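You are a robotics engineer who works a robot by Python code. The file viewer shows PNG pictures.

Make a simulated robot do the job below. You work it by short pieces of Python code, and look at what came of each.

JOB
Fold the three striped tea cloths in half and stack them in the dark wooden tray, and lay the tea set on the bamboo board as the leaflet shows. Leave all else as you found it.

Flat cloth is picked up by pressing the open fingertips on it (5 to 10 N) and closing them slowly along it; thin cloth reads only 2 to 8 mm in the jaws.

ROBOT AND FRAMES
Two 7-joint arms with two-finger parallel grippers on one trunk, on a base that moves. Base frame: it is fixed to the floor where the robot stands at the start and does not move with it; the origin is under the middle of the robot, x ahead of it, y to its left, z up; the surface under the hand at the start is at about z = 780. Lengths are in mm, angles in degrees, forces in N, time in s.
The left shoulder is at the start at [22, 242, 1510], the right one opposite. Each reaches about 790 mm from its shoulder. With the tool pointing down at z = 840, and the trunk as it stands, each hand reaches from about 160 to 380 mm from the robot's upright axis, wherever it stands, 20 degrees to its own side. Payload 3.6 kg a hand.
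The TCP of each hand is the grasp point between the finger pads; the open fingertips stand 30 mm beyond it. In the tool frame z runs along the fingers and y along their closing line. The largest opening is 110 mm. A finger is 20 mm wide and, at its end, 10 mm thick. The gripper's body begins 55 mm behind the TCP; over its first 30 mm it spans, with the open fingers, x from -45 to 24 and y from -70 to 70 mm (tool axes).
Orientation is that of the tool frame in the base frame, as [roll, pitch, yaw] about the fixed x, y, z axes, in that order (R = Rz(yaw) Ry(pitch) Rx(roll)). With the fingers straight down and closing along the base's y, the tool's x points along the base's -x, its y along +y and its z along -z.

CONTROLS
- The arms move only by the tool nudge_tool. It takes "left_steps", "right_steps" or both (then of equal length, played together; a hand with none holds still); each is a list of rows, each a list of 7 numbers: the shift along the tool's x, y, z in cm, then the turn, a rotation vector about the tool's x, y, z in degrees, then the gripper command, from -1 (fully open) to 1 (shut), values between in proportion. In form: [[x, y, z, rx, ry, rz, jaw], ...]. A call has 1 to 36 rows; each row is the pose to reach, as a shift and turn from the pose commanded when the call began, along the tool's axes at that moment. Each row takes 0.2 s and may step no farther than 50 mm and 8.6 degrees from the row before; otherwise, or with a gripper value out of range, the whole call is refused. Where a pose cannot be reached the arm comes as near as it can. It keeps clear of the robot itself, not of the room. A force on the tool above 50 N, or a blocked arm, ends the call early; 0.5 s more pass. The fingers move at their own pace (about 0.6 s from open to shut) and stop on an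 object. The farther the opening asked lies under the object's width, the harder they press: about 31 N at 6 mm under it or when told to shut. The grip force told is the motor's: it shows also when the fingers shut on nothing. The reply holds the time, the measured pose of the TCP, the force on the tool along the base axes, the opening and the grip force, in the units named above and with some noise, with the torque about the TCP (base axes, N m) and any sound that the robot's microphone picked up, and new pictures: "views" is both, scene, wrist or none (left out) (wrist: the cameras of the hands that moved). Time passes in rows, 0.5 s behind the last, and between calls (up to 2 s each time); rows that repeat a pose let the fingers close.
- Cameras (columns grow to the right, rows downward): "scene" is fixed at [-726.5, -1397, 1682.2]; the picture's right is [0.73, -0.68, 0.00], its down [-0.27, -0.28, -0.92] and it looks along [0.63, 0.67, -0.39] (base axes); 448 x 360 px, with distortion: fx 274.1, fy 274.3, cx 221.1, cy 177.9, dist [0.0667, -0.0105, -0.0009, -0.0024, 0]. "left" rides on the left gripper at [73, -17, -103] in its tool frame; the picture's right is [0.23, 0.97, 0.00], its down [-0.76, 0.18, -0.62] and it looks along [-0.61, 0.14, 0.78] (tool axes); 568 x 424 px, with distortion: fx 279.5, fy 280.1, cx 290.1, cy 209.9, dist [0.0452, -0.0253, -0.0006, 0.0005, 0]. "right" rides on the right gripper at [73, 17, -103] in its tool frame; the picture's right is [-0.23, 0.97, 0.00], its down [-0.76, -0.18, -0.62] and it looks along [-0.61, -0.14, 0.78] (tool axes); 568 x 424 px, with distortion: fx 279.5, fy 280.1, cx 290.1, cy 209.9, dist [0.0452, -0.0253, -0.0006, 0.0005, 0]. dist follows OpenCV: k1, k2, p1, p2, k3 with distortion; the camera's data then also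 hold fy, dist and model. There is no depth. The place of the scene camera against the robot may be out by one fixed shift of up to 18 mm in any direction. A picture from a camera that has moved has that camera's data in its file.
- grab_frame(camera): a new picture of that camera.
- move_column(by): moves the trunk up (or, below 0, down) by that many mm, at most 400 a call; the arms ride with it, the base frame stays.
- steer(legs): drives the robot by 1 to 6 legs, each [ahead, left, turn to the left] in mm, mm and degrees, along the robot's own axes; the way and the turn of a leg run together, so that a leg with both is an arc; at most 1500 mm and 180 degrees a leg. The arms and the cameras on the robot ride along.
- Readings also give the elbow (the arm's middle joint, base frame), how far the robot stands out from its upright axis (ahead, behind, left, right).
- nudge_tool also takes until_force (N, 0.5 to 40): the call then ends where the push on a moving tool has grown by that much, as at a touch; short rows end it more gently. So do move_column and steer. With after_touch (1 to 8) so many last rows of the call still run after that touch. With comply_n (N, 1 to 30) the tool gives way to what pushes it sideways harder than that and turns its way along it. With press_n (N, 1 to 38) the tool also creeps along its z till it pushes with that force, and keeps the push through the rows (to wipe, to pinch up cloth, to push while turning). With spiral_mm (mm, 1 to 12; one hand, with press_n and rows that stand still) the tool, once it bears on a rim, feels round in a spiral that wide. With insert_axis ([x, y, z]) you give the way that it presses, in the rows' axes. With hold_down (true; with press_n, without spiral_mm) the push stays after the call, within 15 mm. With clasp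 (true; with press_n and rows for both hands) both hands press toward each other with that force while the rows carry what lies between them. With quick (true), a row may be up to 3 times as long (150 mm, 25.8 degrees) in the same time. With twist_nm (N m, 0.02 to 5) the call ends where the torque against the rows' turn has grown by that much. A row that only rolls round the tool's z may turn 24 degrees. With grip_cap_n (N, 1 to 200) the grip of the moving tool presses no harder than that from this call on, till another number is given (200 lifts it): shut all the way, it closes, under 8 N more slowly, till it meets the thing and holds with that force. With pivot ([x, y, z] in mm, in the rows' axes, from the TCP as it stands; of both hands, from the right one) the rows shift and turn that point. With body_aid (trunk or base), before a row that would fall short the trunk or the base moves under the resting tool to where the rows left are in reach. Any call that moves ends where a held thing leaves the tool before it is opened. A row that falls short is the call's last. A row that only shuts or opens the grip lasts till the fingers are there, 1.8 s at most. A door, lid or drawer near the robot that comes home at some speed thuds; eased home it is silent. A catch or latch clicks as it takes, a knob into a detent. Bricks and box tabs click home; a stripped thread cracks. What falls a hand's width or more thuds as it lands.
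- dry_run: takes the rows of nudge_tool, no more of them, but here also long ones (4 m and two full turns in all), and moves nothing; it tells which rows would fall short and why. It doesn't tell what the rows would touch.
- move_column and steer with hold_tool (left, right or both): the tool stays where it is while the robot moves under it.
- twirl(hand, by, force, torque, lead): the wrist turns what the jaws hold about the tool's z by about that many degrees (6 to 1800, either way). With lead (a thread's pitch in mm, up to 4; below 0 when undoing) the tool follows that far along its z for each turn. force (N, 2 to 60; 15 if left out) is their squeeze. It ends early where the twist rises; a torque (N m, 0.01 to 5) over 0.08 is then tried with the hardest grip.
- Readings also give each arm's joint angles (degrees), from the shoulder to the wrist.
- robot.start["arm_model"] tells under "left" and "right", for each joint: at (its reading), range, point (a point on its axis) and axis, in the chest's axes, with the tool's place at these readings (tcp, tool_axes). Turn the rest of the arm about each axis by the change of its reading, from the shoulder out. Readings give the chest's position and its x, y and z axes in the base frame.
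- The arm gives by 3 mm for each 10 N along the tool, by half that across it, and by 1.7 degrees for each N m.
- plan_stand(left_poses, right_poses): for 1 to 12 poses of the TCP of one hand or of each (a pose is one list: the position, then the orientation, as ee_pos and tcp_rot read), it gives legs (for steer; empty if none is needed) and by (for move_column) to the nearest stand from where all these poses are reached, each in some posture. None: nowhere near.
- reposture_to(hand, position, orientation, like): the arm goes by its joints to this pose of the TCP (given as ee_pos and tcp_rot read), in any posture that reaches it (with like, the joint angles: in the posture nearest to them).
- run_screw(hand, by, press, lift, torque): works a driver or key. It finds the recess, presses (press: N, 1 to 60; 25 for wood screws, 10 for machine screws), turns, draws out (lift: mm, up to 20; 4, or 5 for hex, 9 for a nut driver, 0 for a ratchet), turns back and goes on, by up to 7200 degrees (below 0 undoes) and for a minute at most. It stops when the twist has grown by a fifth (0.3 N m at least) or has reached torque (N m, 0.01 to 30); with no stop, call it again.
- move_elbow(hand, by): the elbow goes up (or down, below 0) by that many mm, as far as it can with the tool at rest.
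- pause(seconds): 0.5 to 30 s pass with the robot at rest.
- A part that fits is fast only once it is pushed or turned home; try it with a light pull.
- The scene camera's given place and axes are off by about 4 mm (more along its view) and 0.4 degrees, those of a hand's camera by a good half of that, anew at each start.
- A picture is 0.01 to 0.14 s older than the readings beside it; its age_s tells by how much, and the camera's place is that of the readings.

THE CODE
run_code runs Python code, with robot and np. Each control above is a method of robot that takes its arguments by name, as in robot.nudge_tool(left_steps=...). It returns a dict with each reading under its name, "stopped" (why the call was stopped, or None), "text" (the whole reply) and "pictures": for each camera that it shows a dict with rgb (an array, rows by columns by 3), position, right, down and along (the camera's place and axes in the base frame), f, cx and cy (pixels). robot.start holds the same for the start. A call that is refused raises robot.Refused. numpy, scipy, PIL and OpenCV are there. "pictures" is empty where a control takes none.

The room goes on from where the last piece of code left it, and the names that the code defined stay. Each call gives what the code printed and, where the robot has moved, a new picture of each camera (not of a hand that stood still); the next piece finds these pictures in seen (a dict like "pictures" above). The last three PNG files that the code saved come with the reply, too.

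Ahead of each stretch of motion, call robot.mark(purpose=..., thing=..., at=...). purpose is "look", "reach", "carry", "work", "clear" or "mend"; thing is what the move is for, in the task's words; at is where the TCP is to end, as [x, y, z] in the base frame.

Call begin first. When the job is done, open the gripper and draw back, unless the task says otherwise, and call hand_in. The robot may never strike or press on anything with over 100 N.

Request:
begin()

```text
The code runs in /workdir/runs/start0.
clock: 0.0
left_ee_pos: [376.1, 175.7, 1005.2]
left_tcp_rot: [179.8, 0.3, -179.7]
left_ft_force: [0.0, 0.0, 0.0]
left_moment: [0.0, 0.0, 0.0]
left_opening: 109.9
left_grip_force: 0.0
left_joint angles: [7.3, -3.8, -7.9, 86.3, 34.9, -114.6, 46.4]
left_elbow: [89.0, 216.9, 1205.0]
right_ee_pos: [380.4, -159.2, 1037.4]
right_tcp_rot: [179.6, 0.3, -179.9]
right_ft_force: [0.0, 0.0, 0.0]
right_moment: [0.0, 0.0, 0.0]
right_opening: 109.9
right_grip_force: 0.0
right_joint angles: [35.8, 30.4, -66.6, 90.9, 74.6, -98.1, 83.7]
right_elbow: [196.0, -376.3, 1287.0]
trunk travel left (down, up): [-624.0, 140.0]
robot x, y, heading: [-3.9, -3.9, -0.2]
stands out: [430.0, 270.0, 300.0, 450.0]
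chest position: [2.2, -0.1, 1510.1]
chest axes: [[1.0, 0.0, -0.005], [0.0, 1.0, 0.0001], [0.005, -0.0001, 1.0]]
at 0 s; pictures: scene, right, left
```

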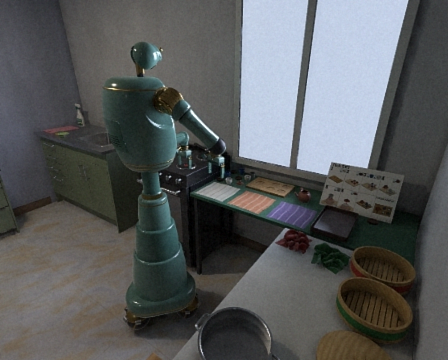

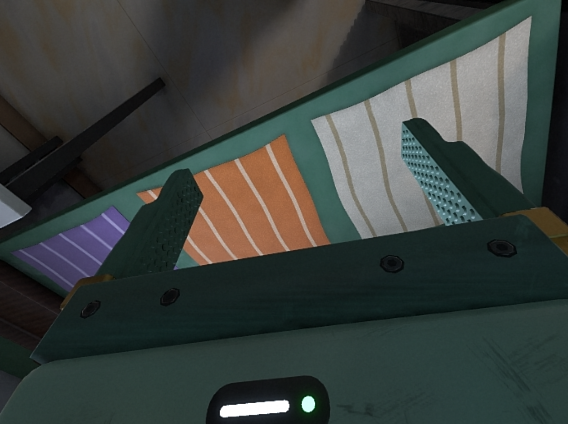

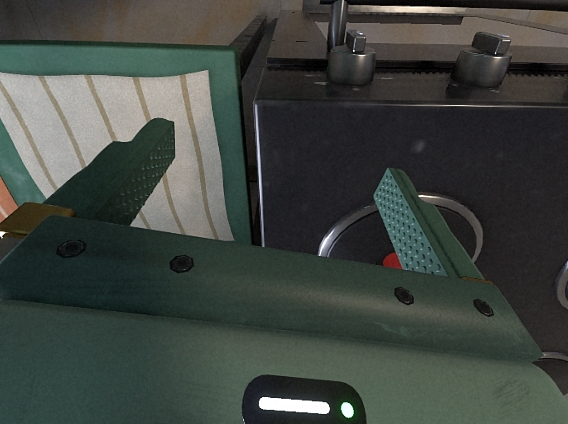

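```python
import numpy as np, cv2
from PIL import Image
print(robot.start.keys())
for k,v in robot.start['pictures'].items():
    print(k, {a:b for a,b in v.items() if a!='rgb'})
print(robot.start['arm_model'])
p=robot.start['pictures']['scene']
im=Image.fromarray(p['rgb'])
im.crop((180,140,448,300)).resize((268*6,160*6),Image.LANCZOS).save('a.png')
```

```text
dict_keys(['stopped', 'text', 'clock', 'left_ee_pos', 'left_tcp_rot', 'left_ft_force', 'left_moment', 'left_opening', 'left_grip_force', 'left_joint angles', 'left_elbow', 'right_ee_pos', 'right_tcp_rot', 'right_ft_force', 'right_moment', 'right_opening', 'right_grip_force', 'right_joint angles', 'right_elbow', 'trunk travel left (down, up)', 'robot x, y, heading', 'stands out', 'chest position', 'chest axes', 'pictures', 'arm_model'])
scene {'position': array([ -726.5, -1397. ,  1682.2]), 'right': array([ 0.7299, -0.6835,  0.    ]), 'down': array([-0.2651, -0.283 , -0.9218]), 'along': array([ 0.6301,  0.6728, -0.3878]), 'f': 274.1, 'cx': 221.1, 'cy': 177.9, 'fy': 274.3, 'dist': array([ 0.0667, -0.0105, -0.0009, -0.0024,  0.    ]), 'model': 'radial', 'age_s': 0.115}
right {'position': array([ 307.1, -142.7, 1140.4]), 'right': array([0.2238, 0.9746, 0.0092]), 'down': array([ 0.7582, -0.1801,  0.6266]), 'along': array([ 0.6124, -0.1332, -0.7792]), 'f': 279.5, 'cx': 290.1, 'cy': 209.9, 'fy': 280.1, 'dist': array([ 0.0452, -0.0253, -0.0006,  0.0005,  0.    ]), 'model': 'radial', 'age_s': 0.105}
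left {'position': array([ 302.7,  158.3, 1107.5]), 'right': array([-0.2342,  0.9722,  0.0031]), 'down': array([0.7564, 0.1801, 0.6288]), 'along': array([ 0.6108,  0.1496, -0.7776]), 'f': 279.5, 'cx': 290.1, 'cy': 209.9, 'fy': 280.1, 'dist': array([ 0.0452, -0.0253, -0.0006,  0.0005,  0.    ]), 'model': 'radial', 'age_s': 0.104}
{'left': {'at': [7.34, -3.77, -7.89, 86.32, 34.91, -114.62, 46.38], 'range': [[-66.0, 170.0], [-23.0, 147.0], [-147.0, 147.0], [2.0, 144.0], [-164.0, 164.0], [-164.0, 164.0], [-172.0, 172.0]], 'point': [[19.5, 173.8, 0.2], [19.5, 241.8, 0.2], [31.5, 235.6, -92.4], [88.0, 217.3, -304.6], [180.9, 202.6, -327.0], [374.3, 175.0, -312.9], [374.9, 175.2, -367.8]], 'axis': [[0.0, -1.0, 0.0001], [0.9918, 0.0, 0.1282], [-0.1279, 0.0658, 0.9896], [-0.1446, -0.9884, 0.0471], [-0.9874, 0.141, -0.0721], [-0.6285, -0.6031, 0.4911], [-0.0106, -0.004, 0.9999]], 'slides': [False, False, False, False, False, False, False], 'tcp': [376.3, 175.8, -502.8], 'tool_axes': [[-0.9999, -0.0059, -0.0106], [-0.006, 1.0, 0.004], [0.0106, 0.004, -0.9999]]}, 'right': {'at': [35.84, 30.36, -66.6, 90.89, 74.64, -98.11, 83.65], 'range': [[-66.0, 170.0], [-23.0, 147.0], [-147.0, 147.0], [2.0, 144.0], [-164.0, 164.0], [-164.0, 164.0], [-172.0, 172.0]], 'point': [[19.5, -173.6, 0.3], [19.5, -241.6, 0.3], [66.8, -288.9, -65.2], [194.5, -376.3, -222.1], [263.5, -316.9, -254.8], [378.2, -160.3, -280.7], [378.8, -160.0, -335.7]], 'axis': [[0.0, -1.0, 0.0001], [-0.8105, 0.0, -0.5857], [0.5054, -0.5055, -0.6993], [0.6263, -0.3426, 0.7003], [0.5857, 0.7996, -0.1326], [0.8662, -0.0904, -0.4914], [0.0109, 0.0068, -0.9999]], 'slides': [False, False, False, False, False, False, False], 'tcp': [380.3, -159.1, -470.7], 'tool_axes': [[-0.9999, -0.0022, -0.0109], [-0.0023, 1.0, 0.0068], [0.0109, 0.0068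, -0.9999]]}}
at 0 s; pictures: a.png
```

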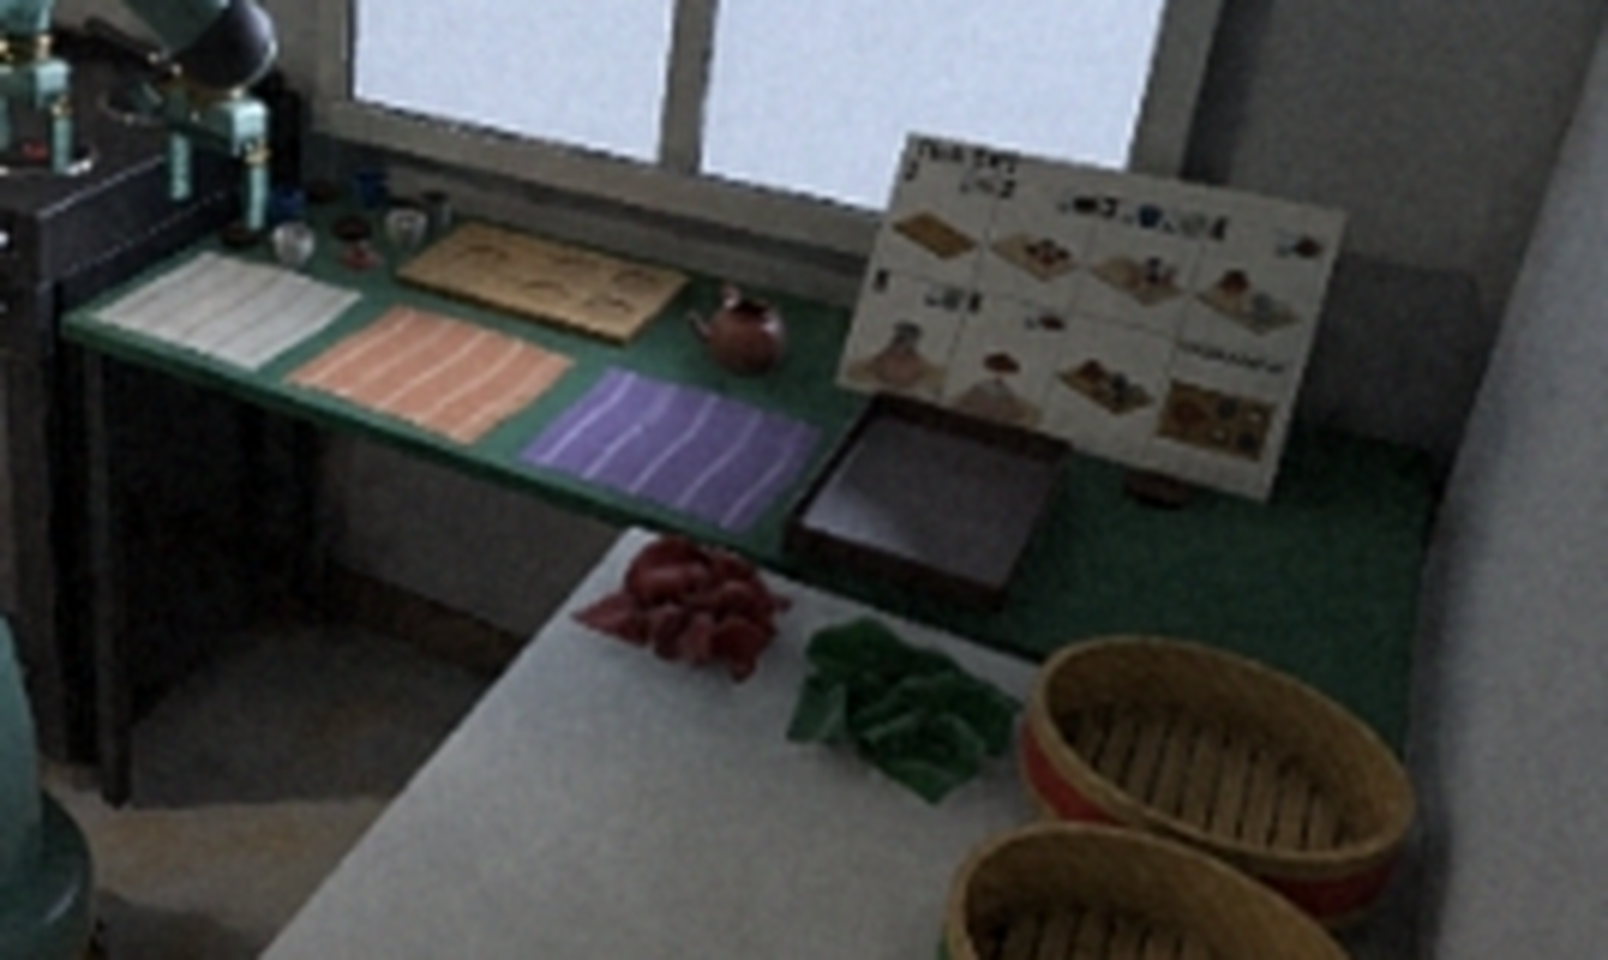

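```python
from scipy.spatial.transform import Rotation as Rot
def K(p): return np.array([[p['f'],0,p['cx']],[0,p['fy'],p['cy']],[0,0,1.]])
def camR(p): return np.stack([p['right'],p['down'],p['along']],1)
def ray(p,uv):
    uv=np.array(uv,float).reshape(-1,1,2)
    n=cv2.undistortPointsIter(uv,K(p),np.array(p['dist'],float),None,None,(3,50,1e-9)).reshape(-1,2)
    d=np.c_[n,np.ones(len(n))]@camR(p).T
    return d/np.linalg.norm(d,axis=1,keepdims=True)
def hit(p,uv,z):
    d=ray(p,uv); o=np.array(p['position'])
    t=(z-o[2])/d[:,2]
    return o+d*t[:,None]
def proj(p,P):
    P=np.array(P,float).reshape(-1,3)
    c=(P-np.array(p['position']))@camR(p)
    uv,_=cv2.projectPoints(c,np.zeros(3),np.zeros(3),K(p),np.array(p['dist'],float))
    return uv.reshape(-1,2)
def grab(cam,n=1):
    ps=[]
    for i in range(n):
        r=robot.grab_frame(camera=cam)
        ps.append(r['pictures'][cam] if 'pictures' in r else r)
    p=dict(ps[-1]); p['rgb']=np.mean([q['rgb'].astype(np.float32) for q in ps],0)
    return p
def show(p,name,box=None,s=3,gamma=1.0,gain=1.0,grid=None):
    a=np.clip(p['rgb'].astype(np.float32)*gain/255,0,1)**gamma*255
    if box is None: box=(0,0,a.shape[1],a.shape[0])
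    x0,y0,x1,y1=box
    a=a[y0:y1,x0:x1]
    a=cv2.resize(a,None,fx=s,fy=s,interpolation=cv2.INTER_CUBIC)
    a=np.ascontiguousarray(np.clip(a,0,255).astype(np.uint8))
    if grid:
        for x in range((x0//grid+1)*grid,x1,grid):
            X=int((x-x0+.5)*s); cv2.line(a,(X,0),(X,8),(255,255,0),1); cv2.putText(a,str(x),(X-10,20),0,.4,(255,255,0),1)
            for y in range((y0//grid+1)*grid,y1,grid):
                Y=int((y-y0+.5)*s); cv2.circle(a,(X,Y),1,(255,255,0),-1)
        for y in range((y0//grid+1)*grid,y1,grid):
            Y=int((y-y0+.5)*s); cv2.line(a,(0,Y),(8,Y),(255,255,0),1); cv2.putText(a,str(y),(10,Y+4),0,.4,(255,255,0),1)
    Image.fromarray(a).save(name)
def ortho(p,name,xr,yr,z,s=1.5,gamma=0.8,gain=1.0,grid=50):
    # top view: image up = +x, image left = +y
    xs=np.arange(xr[1],xr[0],-1/s); ys=np.arange(yr[1],yr[0],-1/s)
    Y,X=np.meshgrid(ys,xs)
    P=np.stack([X,Y,np.full_like(X,z)],-1).reshape(-1,3)
    c=(P-np.array(p['position']))@camR(p)
    xn=c[:,0]/c[:,2]; yn=c[:,1]/c[:,2]; r2=xn*xn+yn*yn
    k1,k2,p1,p2,k3=p['dist']
    f=1+k1*r2+k2*r2*r2
    u=(xn*f+2*p1*xn*yn+p2*(r2+2*xn*xn))*p['f']+p['cx']; v=(yn*f+p1*(r2+2*yn*yn)+2*p2*xn*yn)*p['fy']+p['cy']
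    bad=(c[:,2]<=0)|(r2>2.2); u[bad]=-10; v[bad]=-10
    a=cv2.remap(p['rgb'].astype(np.float32),u.reshape(X.shape).astype(np.float32),v.reshape(X.shape).astype(np.float32),cv2.INTER_CUBIC)
    a=(np.clip(a*gain/255,0,1)**gamma*255).astype(np.uint8)
    raw=a.copy()
    if grid:
        for x in range(int(np.ceil(xr[0]/grid))*grid,int(xr[1])+1,grid):
            r=int(round((xr[1]-x)*s)); cv2.putText(a,str(x),(2,r+4),0,.4,(255,255,0),1)
            for y in range(int(np.ceil(yr[0]/grid))*grid,int(yr[1])+1,grid):
                cc=int(round((yr[1]-y)*s)); cv2.drawMarker(a,(cc,r),(255,255,0),cv2.MARKER_CROSS,5,1)
        for y in range(int(np.ceil(yr[0]/grid))*grid,int(yr[1])+1,grid):
            cc=int(round((yr[1]-y)*s)); cv2.putText(a,str(y),(cc-14,12),0,.4,(255,255,0),1)
    if name: Image.fromarray(a).save(name)
    return raw
np.set_printoptions(precision=1,suppress=True,linewidth=150)
S0=grab('scene',12); R0=grab('right',4); L0=grab('left',4)
print(S0.keys())
show(S0,'a.png',(310,150,420,240),14,0.7)
ortho(S0,'b.png',(100,1100),(-1300,300),780,1.0,0.6)
show(S0,'c.png',None,3,0.6)
```

```text
dict_keys(['position', 'right', 'down', 'along', 'f', 'cx', 'cy', 'fy', 'dist', 'model', 'age_s', 'rgb'])
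at 0 s; pictures: a.png, b.png, c.png
```

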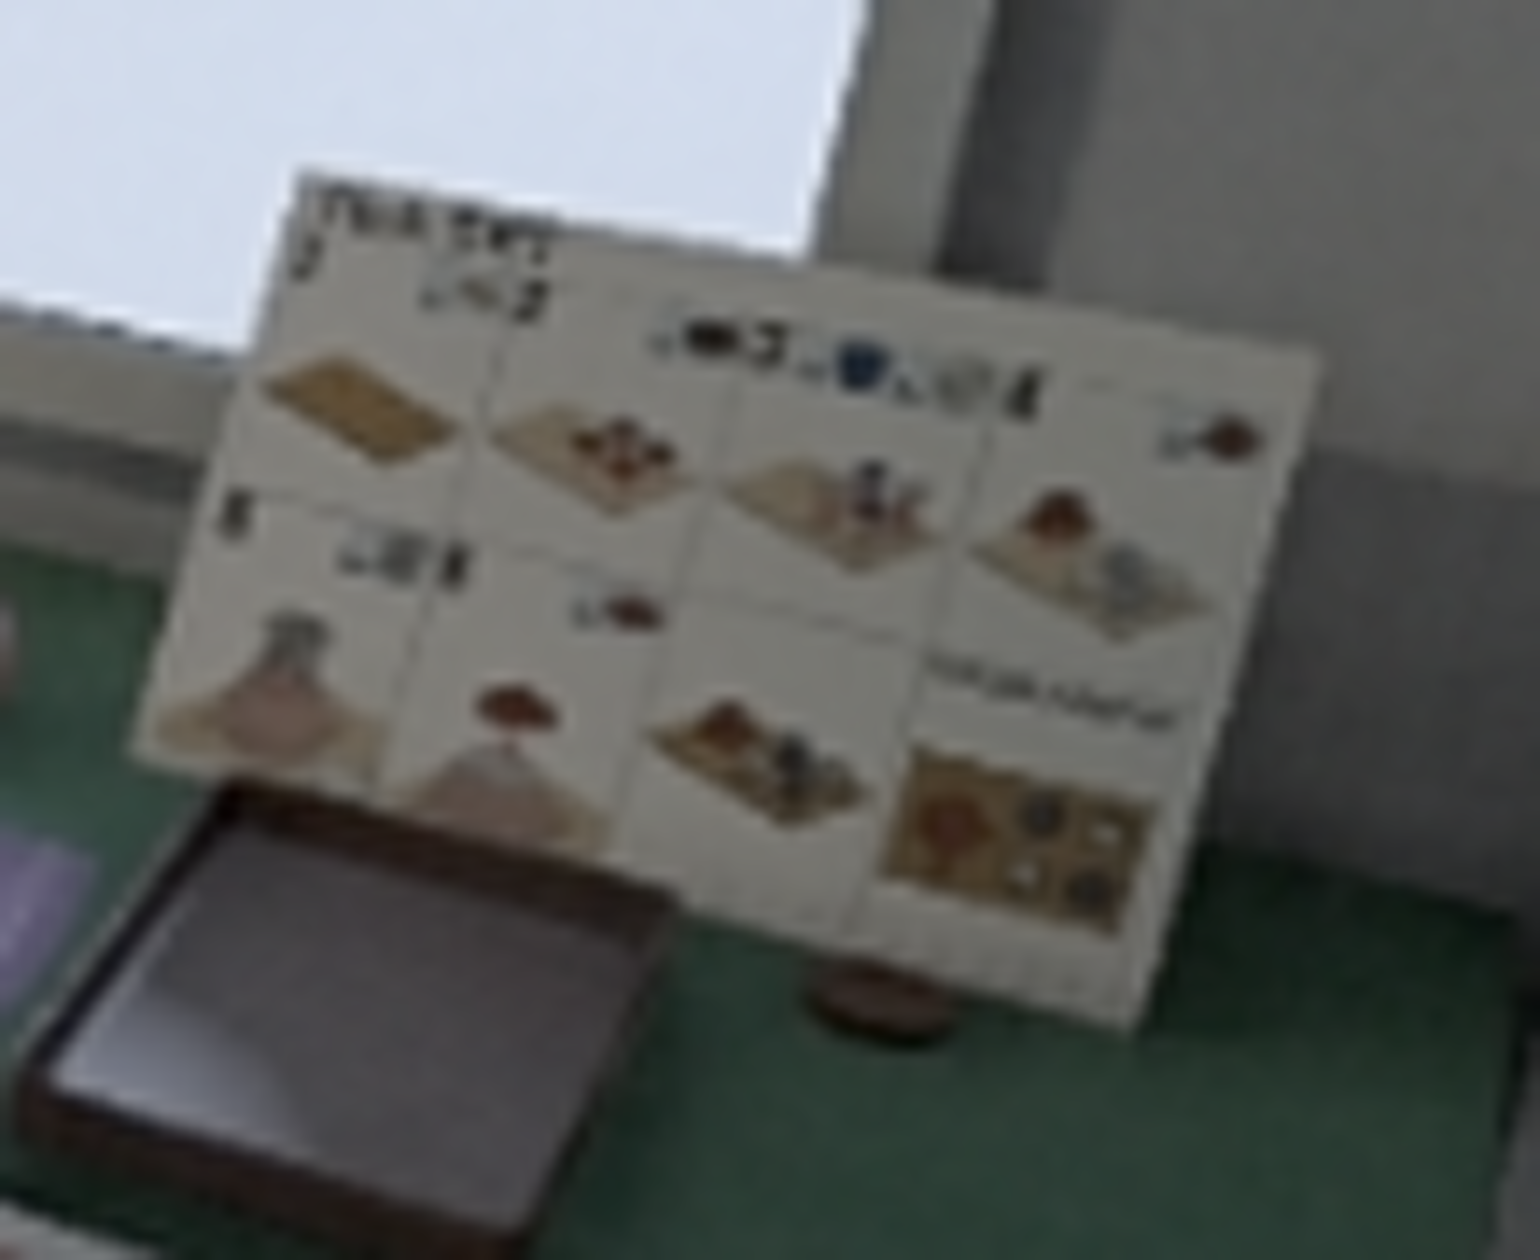

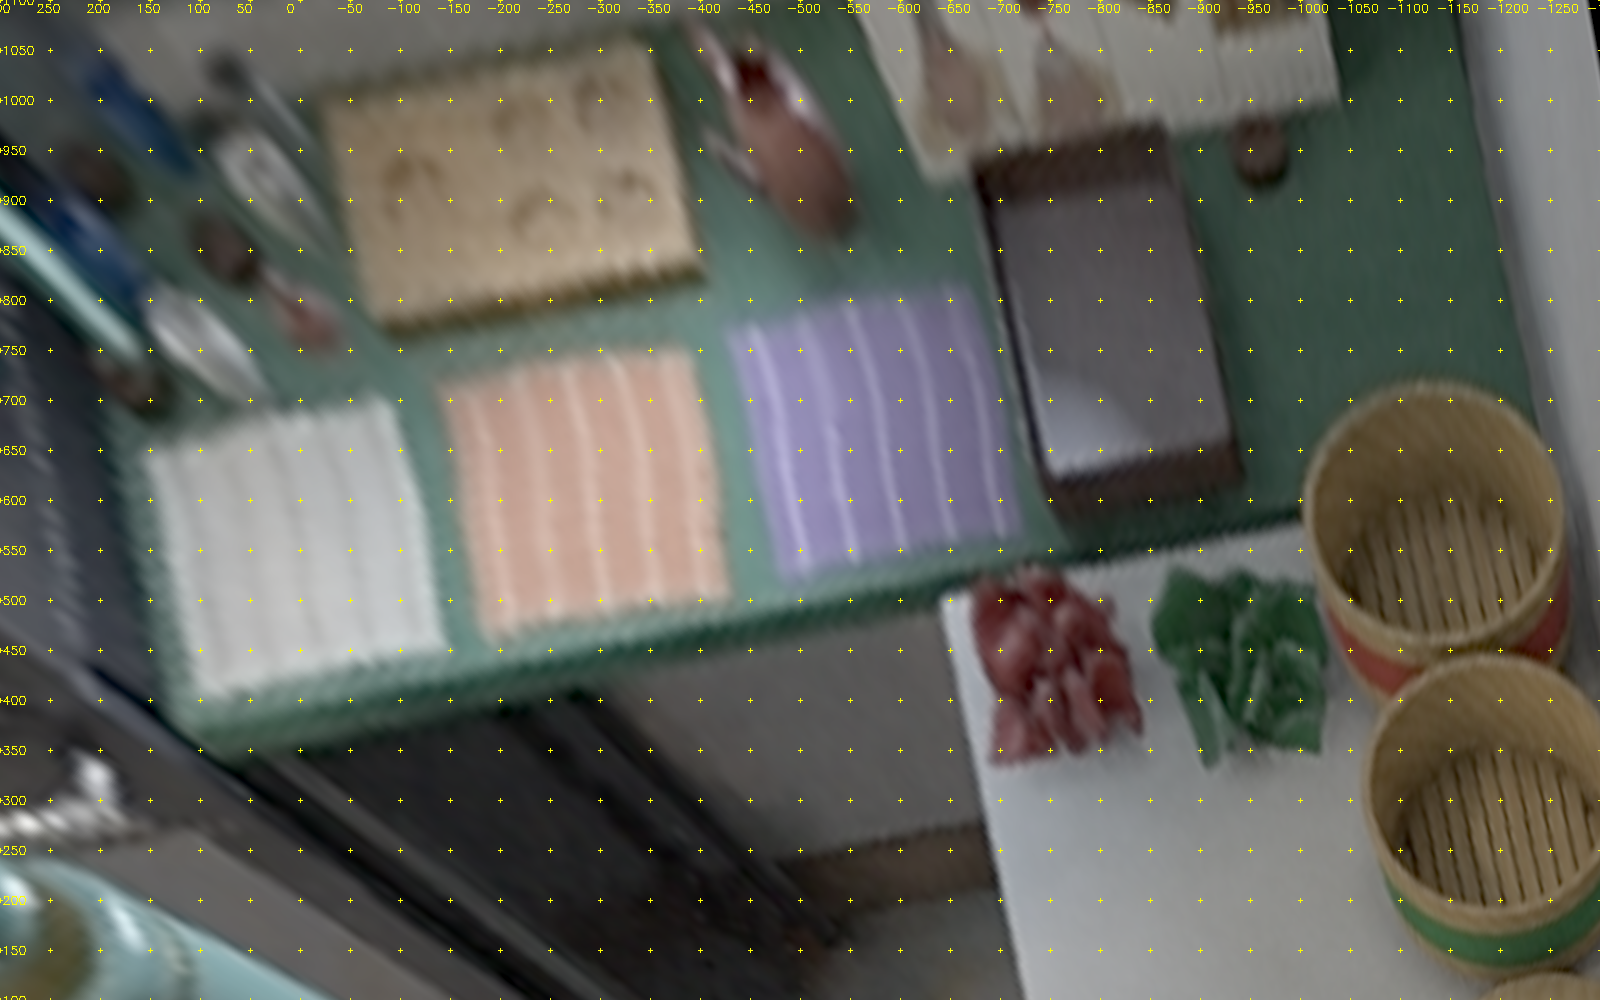

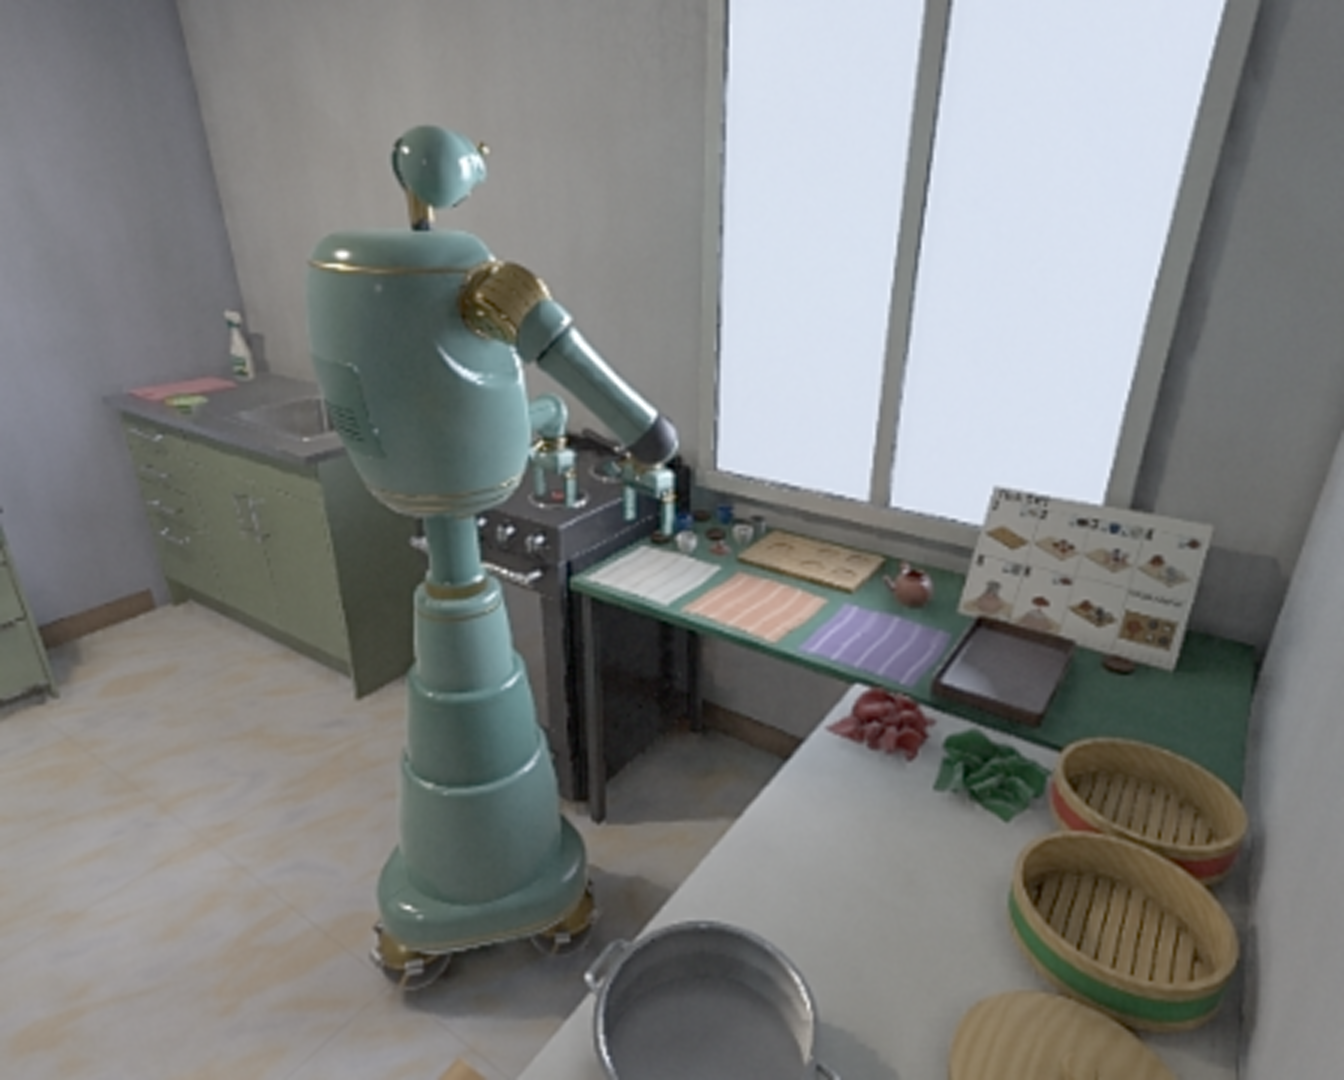

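```python
ortho(R0,'a.png',(300,800),(-900,300),780,1.3,0.7)
ortho(L0,'b.png',(200,800),(-300,600),780,1.5,0.7)
show(S0,'c.png',(205,155,325,215),12,0.6,grid=10)
```

```text
at 0 s; pictures: a.png, b.png, c.png
```

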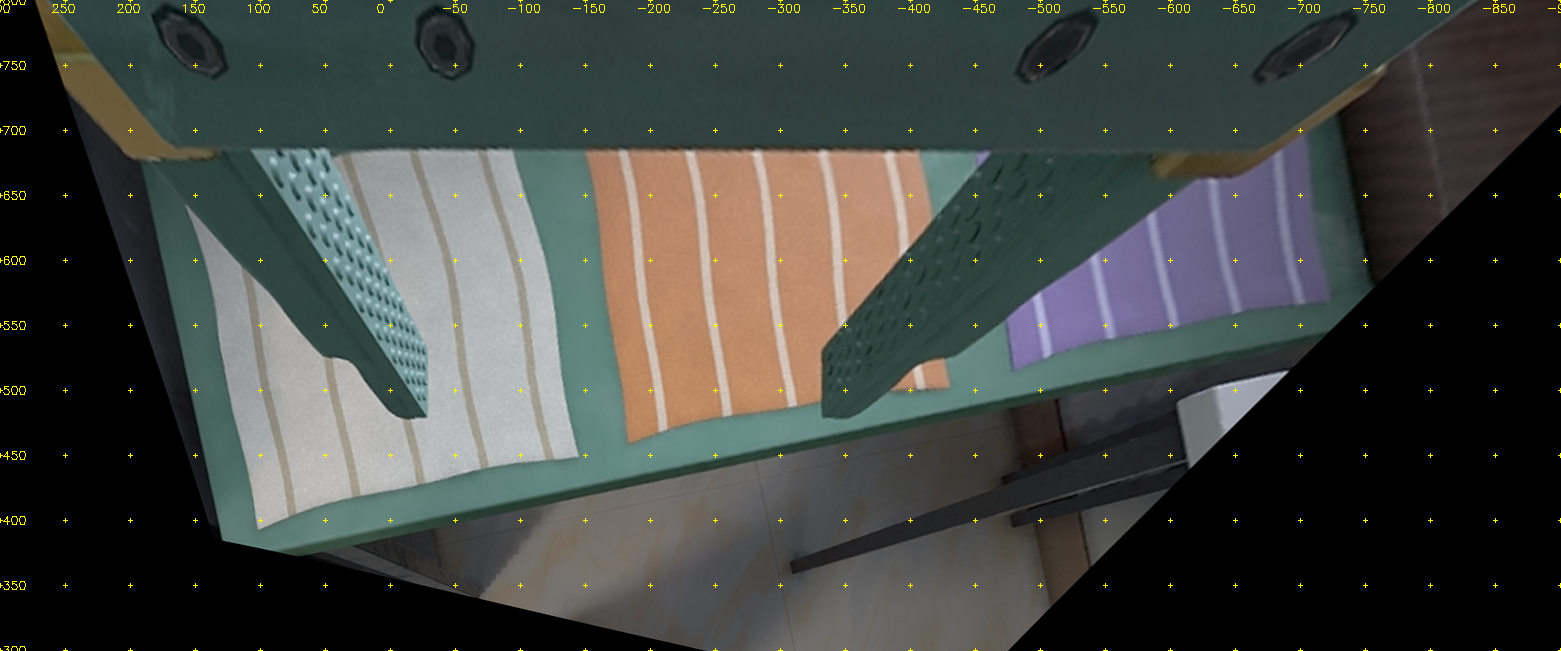

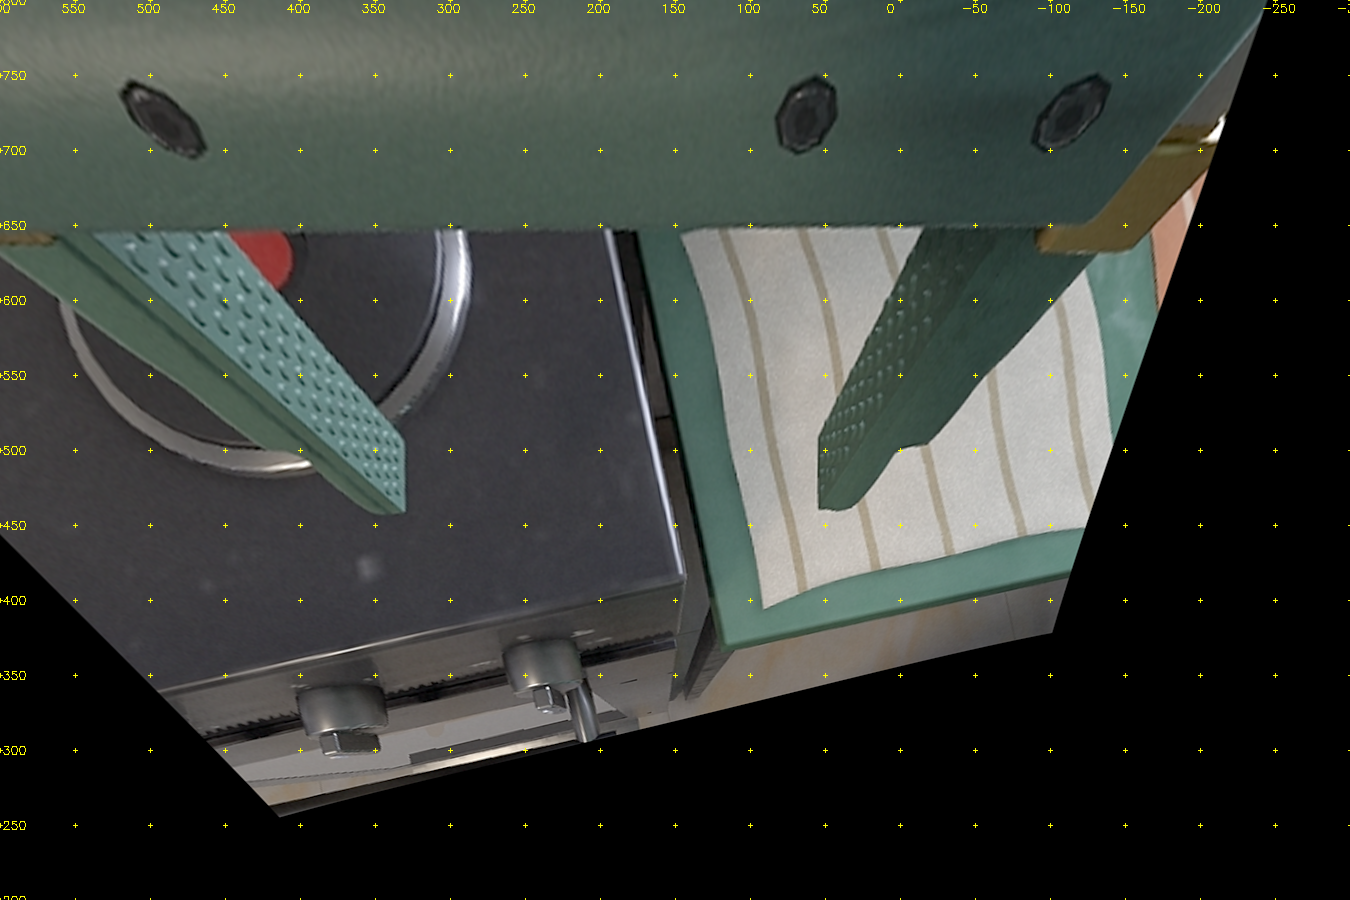

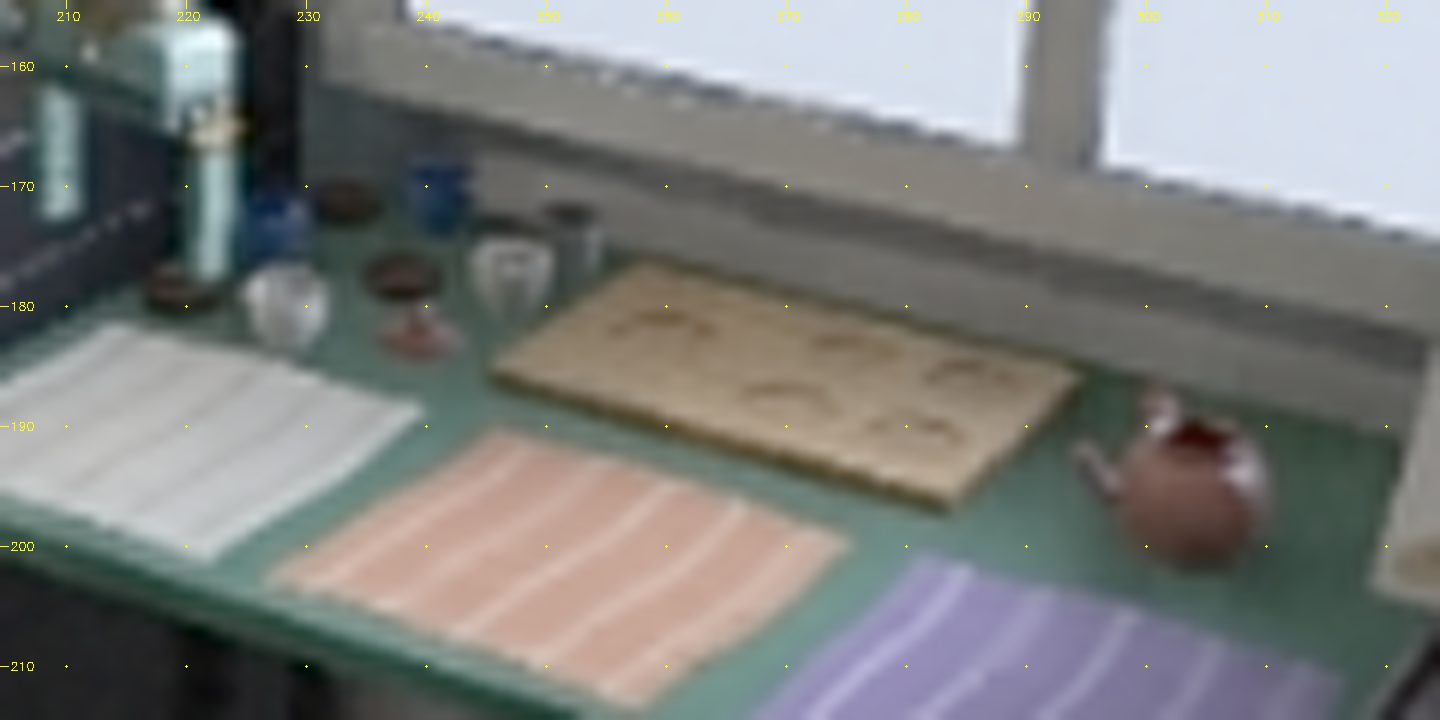

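```python
TH=np.radians(11.6)
U=np.array([np.cos(TH),np.sin(TH),0]); V=np.array([-np.sin(TH),np.cos(TH),0]); Z=np.array([0,0,1.])
RT=np.stack([U,V,Z],1)
def T2B(p): return np.array(p,float)@RT.T
def B2T(p): return np.array(p,float)@RT
def rpy2R(r): return Rot.from_euler('xyz',r,degrees=True).as_matrix()
def R2rpy(R): return Rot.from_matrix(R).as_euler('xyz',degrees=True)
st=robot.start
def row(p0,R0_,p,R,jaw):
    return list(R0_.T@(np.array(p)-p0)/10)+list(Rot.from_matrix(R0_.T@R).as_rotvec(degrees=True))+[jaw]
p0=np.array(st['right_ee_pos']);Rr=rpy2R(st['right_tcp_rot'])
for x in (500,600,700,800,900):
    r=robot.dry_run(right_steps=[row(p0,Rr,[x,-240,820],Rr,-1)])
    print(x,r['text'])
for x in (500,600,700,800,900):
    r=robot.plan_stand(right_poses=[[x,-240,820,180,0,180]])
    print(x,r)
# robot silhouette
a=dict(S0); img=S0['rgb'].copy()
big=cv2.resize((np.clip(img/255,0,1)**.6*255).astype(np.uint8),None,fx=4,fy=4,interpolation=cv2.INTER_CUBIC)
side=np.array([0.887,-0.461,0])
for z in range(0,1700,100):
    for s in range(-300,301,100):
        uv=proj(S0,np.array([-4,-4,z])+s*side)[0]
        cv2.circle(big,(int(uv[0]*4+2),int(uv[1]*4+2)),2,(255,255,0),-1)
    cv2.putText(big,str(z),(int(uv[0]*4+6),int(uv[1]*4+2)),0,.45,(255,255,0),1)
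Image.fromarray(big[100:1440,300:1100]).save('a.png')
```

```text
500 right hand would fall short: row 1 (row 1: the arm is stretched; short by 97.0 mm and 0.0 degrees; the last pose is in reach with the trunk moved by -200.0 mm; with body_aid the robot looks for a place from which the rows are in reach)
600 right hand would fall short: row 1 (row 1: the arm is stretched; short by 168.0 mm and 0.0 degrees; the last pose is in reach with the trunk moved by -350.0 mm; with body_aid the robot looks for a place from which the rows are in reach)
700 right hand would fall short: row 1 (row 1: the arm is stretched; short by 247.0 mm and 0.0 degrees; the last pose is in reach with the trunk moved by -500.0 mm; with body_aid the robot looks for a place from which the rows are in reach)
800 right hand would fall short: row 1 (row 1: the arm is stretched; short by 331.0 mm and 0.0 degrees; no clear posture reaches the last pose from here; it does with the base 300.0 mm ahead and 0.0 to the left and the trunk moved by -300.0; with body_aid the robot looks for a place from which the rows are in reach)
900 right hand would fall short: row 1 (row 1: the arm is stretched; short by 419.0 mm and 0.0 degrees; no clear posture reaches the last pose from here; it does with the base 450.0 mm ahead and 0.0 to the left and the trunk moved by -150.0; with body_aid the robot looks for a place from which the rows are in reach)
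500 {'stopped': None, 'text': 'legs: []\nby: -300.0', 'legs': [], 'by': -300.0, 'pictures': {}}
600 {'stopped': None, 'text': 'legs: []\nby: -500.0', 'legs': [], 'by': -500.0, 'pictures': {}}
700 {'stopped': None, 'text': 'legs: [[75.0, 0.0, 0.0]]\nby: -500.0', 'legs': [[75.0, 0.0, 0.0]], 'by': -500.0, 'pictures': {}}
800 {'stopped': None, 'text': 'legs: [[150.0, -75.0, 0.0], [0.0, 0.0, 15.0]]\nby: -500.0', 'legs': [[150.0, -75.0, 0.0], [0.0, 0.0, 15.0]], 'by': -500.0, 'pictures': {}}
900 {'stopped': None, 'text': 'legs: [[225.0, -150.0, 0.0], [0.0, 0.0, 30.0]]\nby: -400.0', 'legs': [[225.0, -150.0, 0.0], [0.0, 0.0, 30.0]], 'by': -400.0, 'pictures': {}}
at 0 s; pictures: scene, a.png
```

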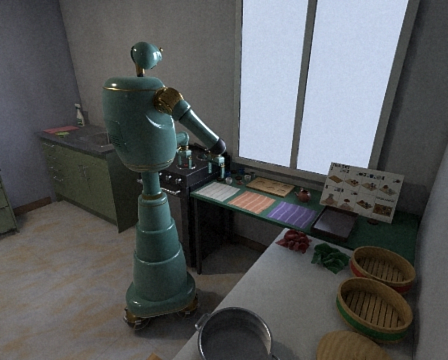

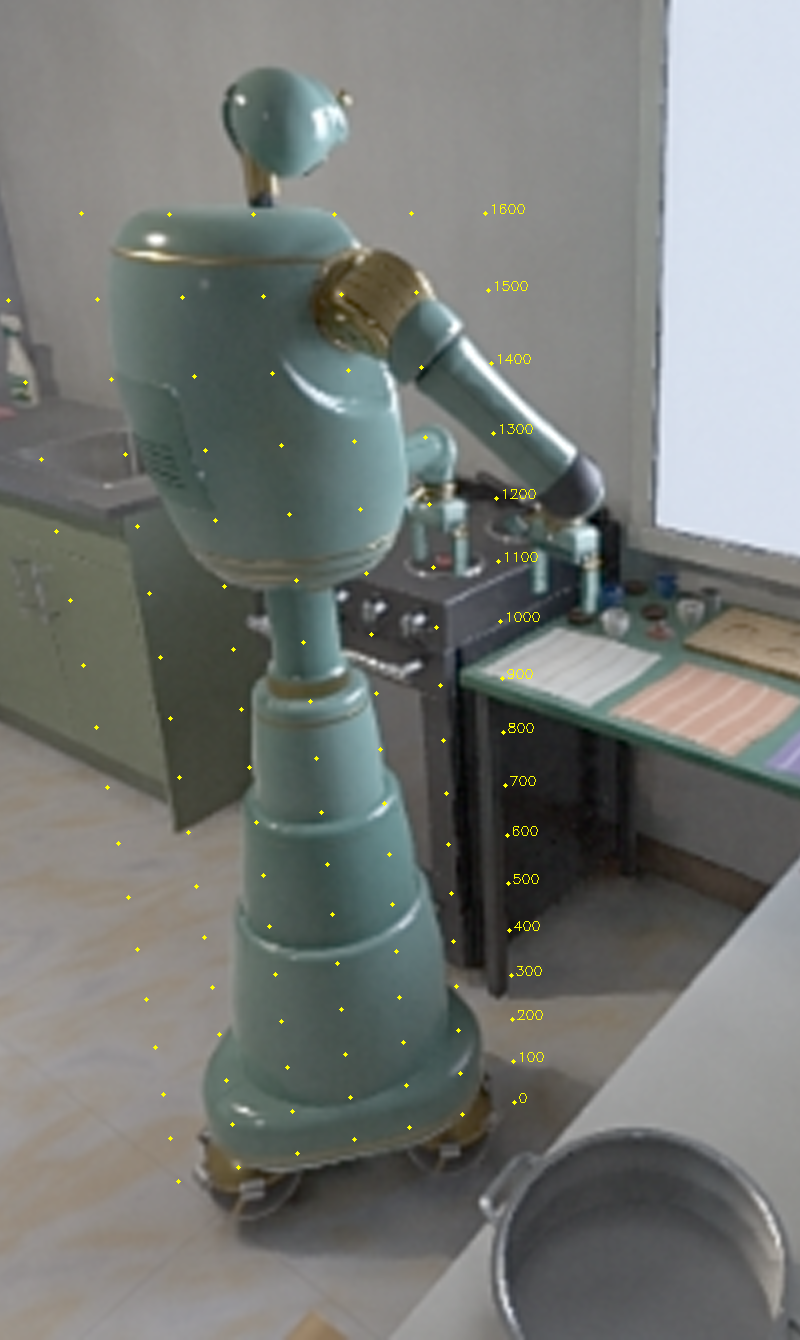

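```python
import re,time
t0=time.time()
for z in (820,1000):
  for x in range(560,861,20):
    r=robot.dry_run(right_steps=[row(p0,Rr,[x,-240,z],Rr,-1)])
    t=r['text']
    m=re.search(r'degrees; (.*); with body_aid',t)
    print(z,x,m.group(1) if m else t)
print(time.time()-t0)
```

```text
820 560 the last pose is in reach with the trunk moved by -300.0 mm
820 580 the last pose is in reach with the trunk moved by -300.0 mm
820 600 the last pose is in reach with the trunk moved by -350.0 mm
820 620 the last pose is in reach with the trunk moved by -350.0 mm
820 640 the last pose is in reach with the trunk moved by -400.0 mm
820 660 the last pose is in reach with the trunk moved by -450.0 mm
820 680 the last pose is in reach with the trunk moved by -450.0 mm
820 700 the last pose is in reach with the trunk moved by -500.0 mm
820 720 the last pose is in reach with the trunk moved by -550.0 mm
820 740 the last pose is in reach with the trunk moved by -600.0 mm
820 760 the last pose is in reach with the trunk moved by -550.0 mm
820 780 the last pose is in reach with the trunk moved by -600.0 mm
820 800 no clear posture reaches the last pose from here; it does with the base 300.0 mm ahead and 0.0 to the left and the trunk moved by -300.0
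820 820 no clear posture reaches the last pose from here; it does with the base 300.0 mm ahead and 0.0 to the left and the trunk moved by -300.0
820 840 no clear posture reaches the last pose from here; it does with the base 300.0 mm ahead and 0.0 to the left and the trunk moved by -300.0
820 860 no clear posture reaches the last pose from here; it does with the base 300.0 mm ahead and 0.0 to the left and the trunk moved by -300.0
1000 560 the last pose is in reach with the trunk moved by -150.0 mm
1000 580 the last pose is in reach with the trunk moved by -200.0 mm
1000 600 the last pose is in reach with the trunk moved by -250.0 mm
1000 620 the last pose is in reach with the trunk moved by -300.0 mm
1000 640 the last pose is in reach with the trunk moved by -350.0 mm
1000 660 the last pose is in reach with the trunk moved by -300.0 mm
1000 680 the last pose is in reach with the trunk moved by -350.0 mm
1000 700 the last pose is in reach with the trunk moved by -400.0 mm
1000 720 the last pose is in reach with the trunk moved by -500.0 mm
1000 740 no clear posture reaches the last pose from here; it does with the base 200.0 mm ahead and 0.0 to the left and the trunk moved by -150.0
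1000 760 no clear posture reaches the last pose from here; it does with the base 200.0 mm ahead and 0.0 to the left and the trunk moved by -150.0
1000 780 no clear posture reaches the last pose from here; it does with the base 200.0 mm ahead and 0.0 to the left and the trunk moved by -300.0
1000 800 no clear posture reaches the last pose from here; it does with the base 200.0 mm ahead and 0.0 to the left and the trunk moved by -300.0
1000 820 no clear posture reaches the last pose from here; it does with the base 200.0 mm ahead and 0.0 to the left and the trunk moved by -300.0
1000 840 no clear posture reaches the last pose from here; it does with the base 300.0 mm ahead and 0.0 to the left and the trunk moved by -150.0
1000 860 no clear posture reaches the last pose from here; it does with the base 300.0 mm ahead and 0.0 to the left and the trunk moved by -150.0
6.253305196762085
at 0 s; pictures: scene
```

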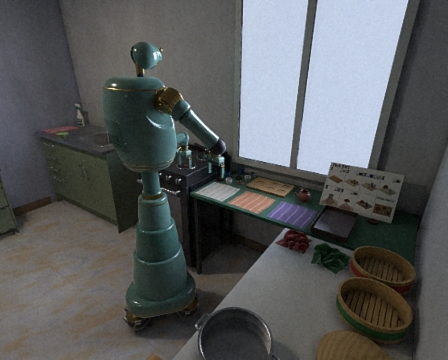

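```python
def tri(obs):
    A=np.zeros((3,3));b=np.zeros(3);L=[]
    for p,uv in obs:
        d=ray(p,[uv])[0];o=np.array(p['position']);M=np.eye(3)-np.outer(d,d);A+=M;b+=M@o;L.append((M,o))
    X=np.linalg.solve(A,b)
    return X,[round(float(np.linalg.norm(M@(X-o))),1) for M,o in L]
show(S0,'a.png',(110,200,260,345),8,0.5,grid=10)
show(R0,'b.png',(0,40,200,290),6,0.5,grid=10)
show(S0,'c.png',(265,190,400,260),11,0.6,grid=10)
```

```text
at 0 s; pictures: a.png, b.png, c.png
```

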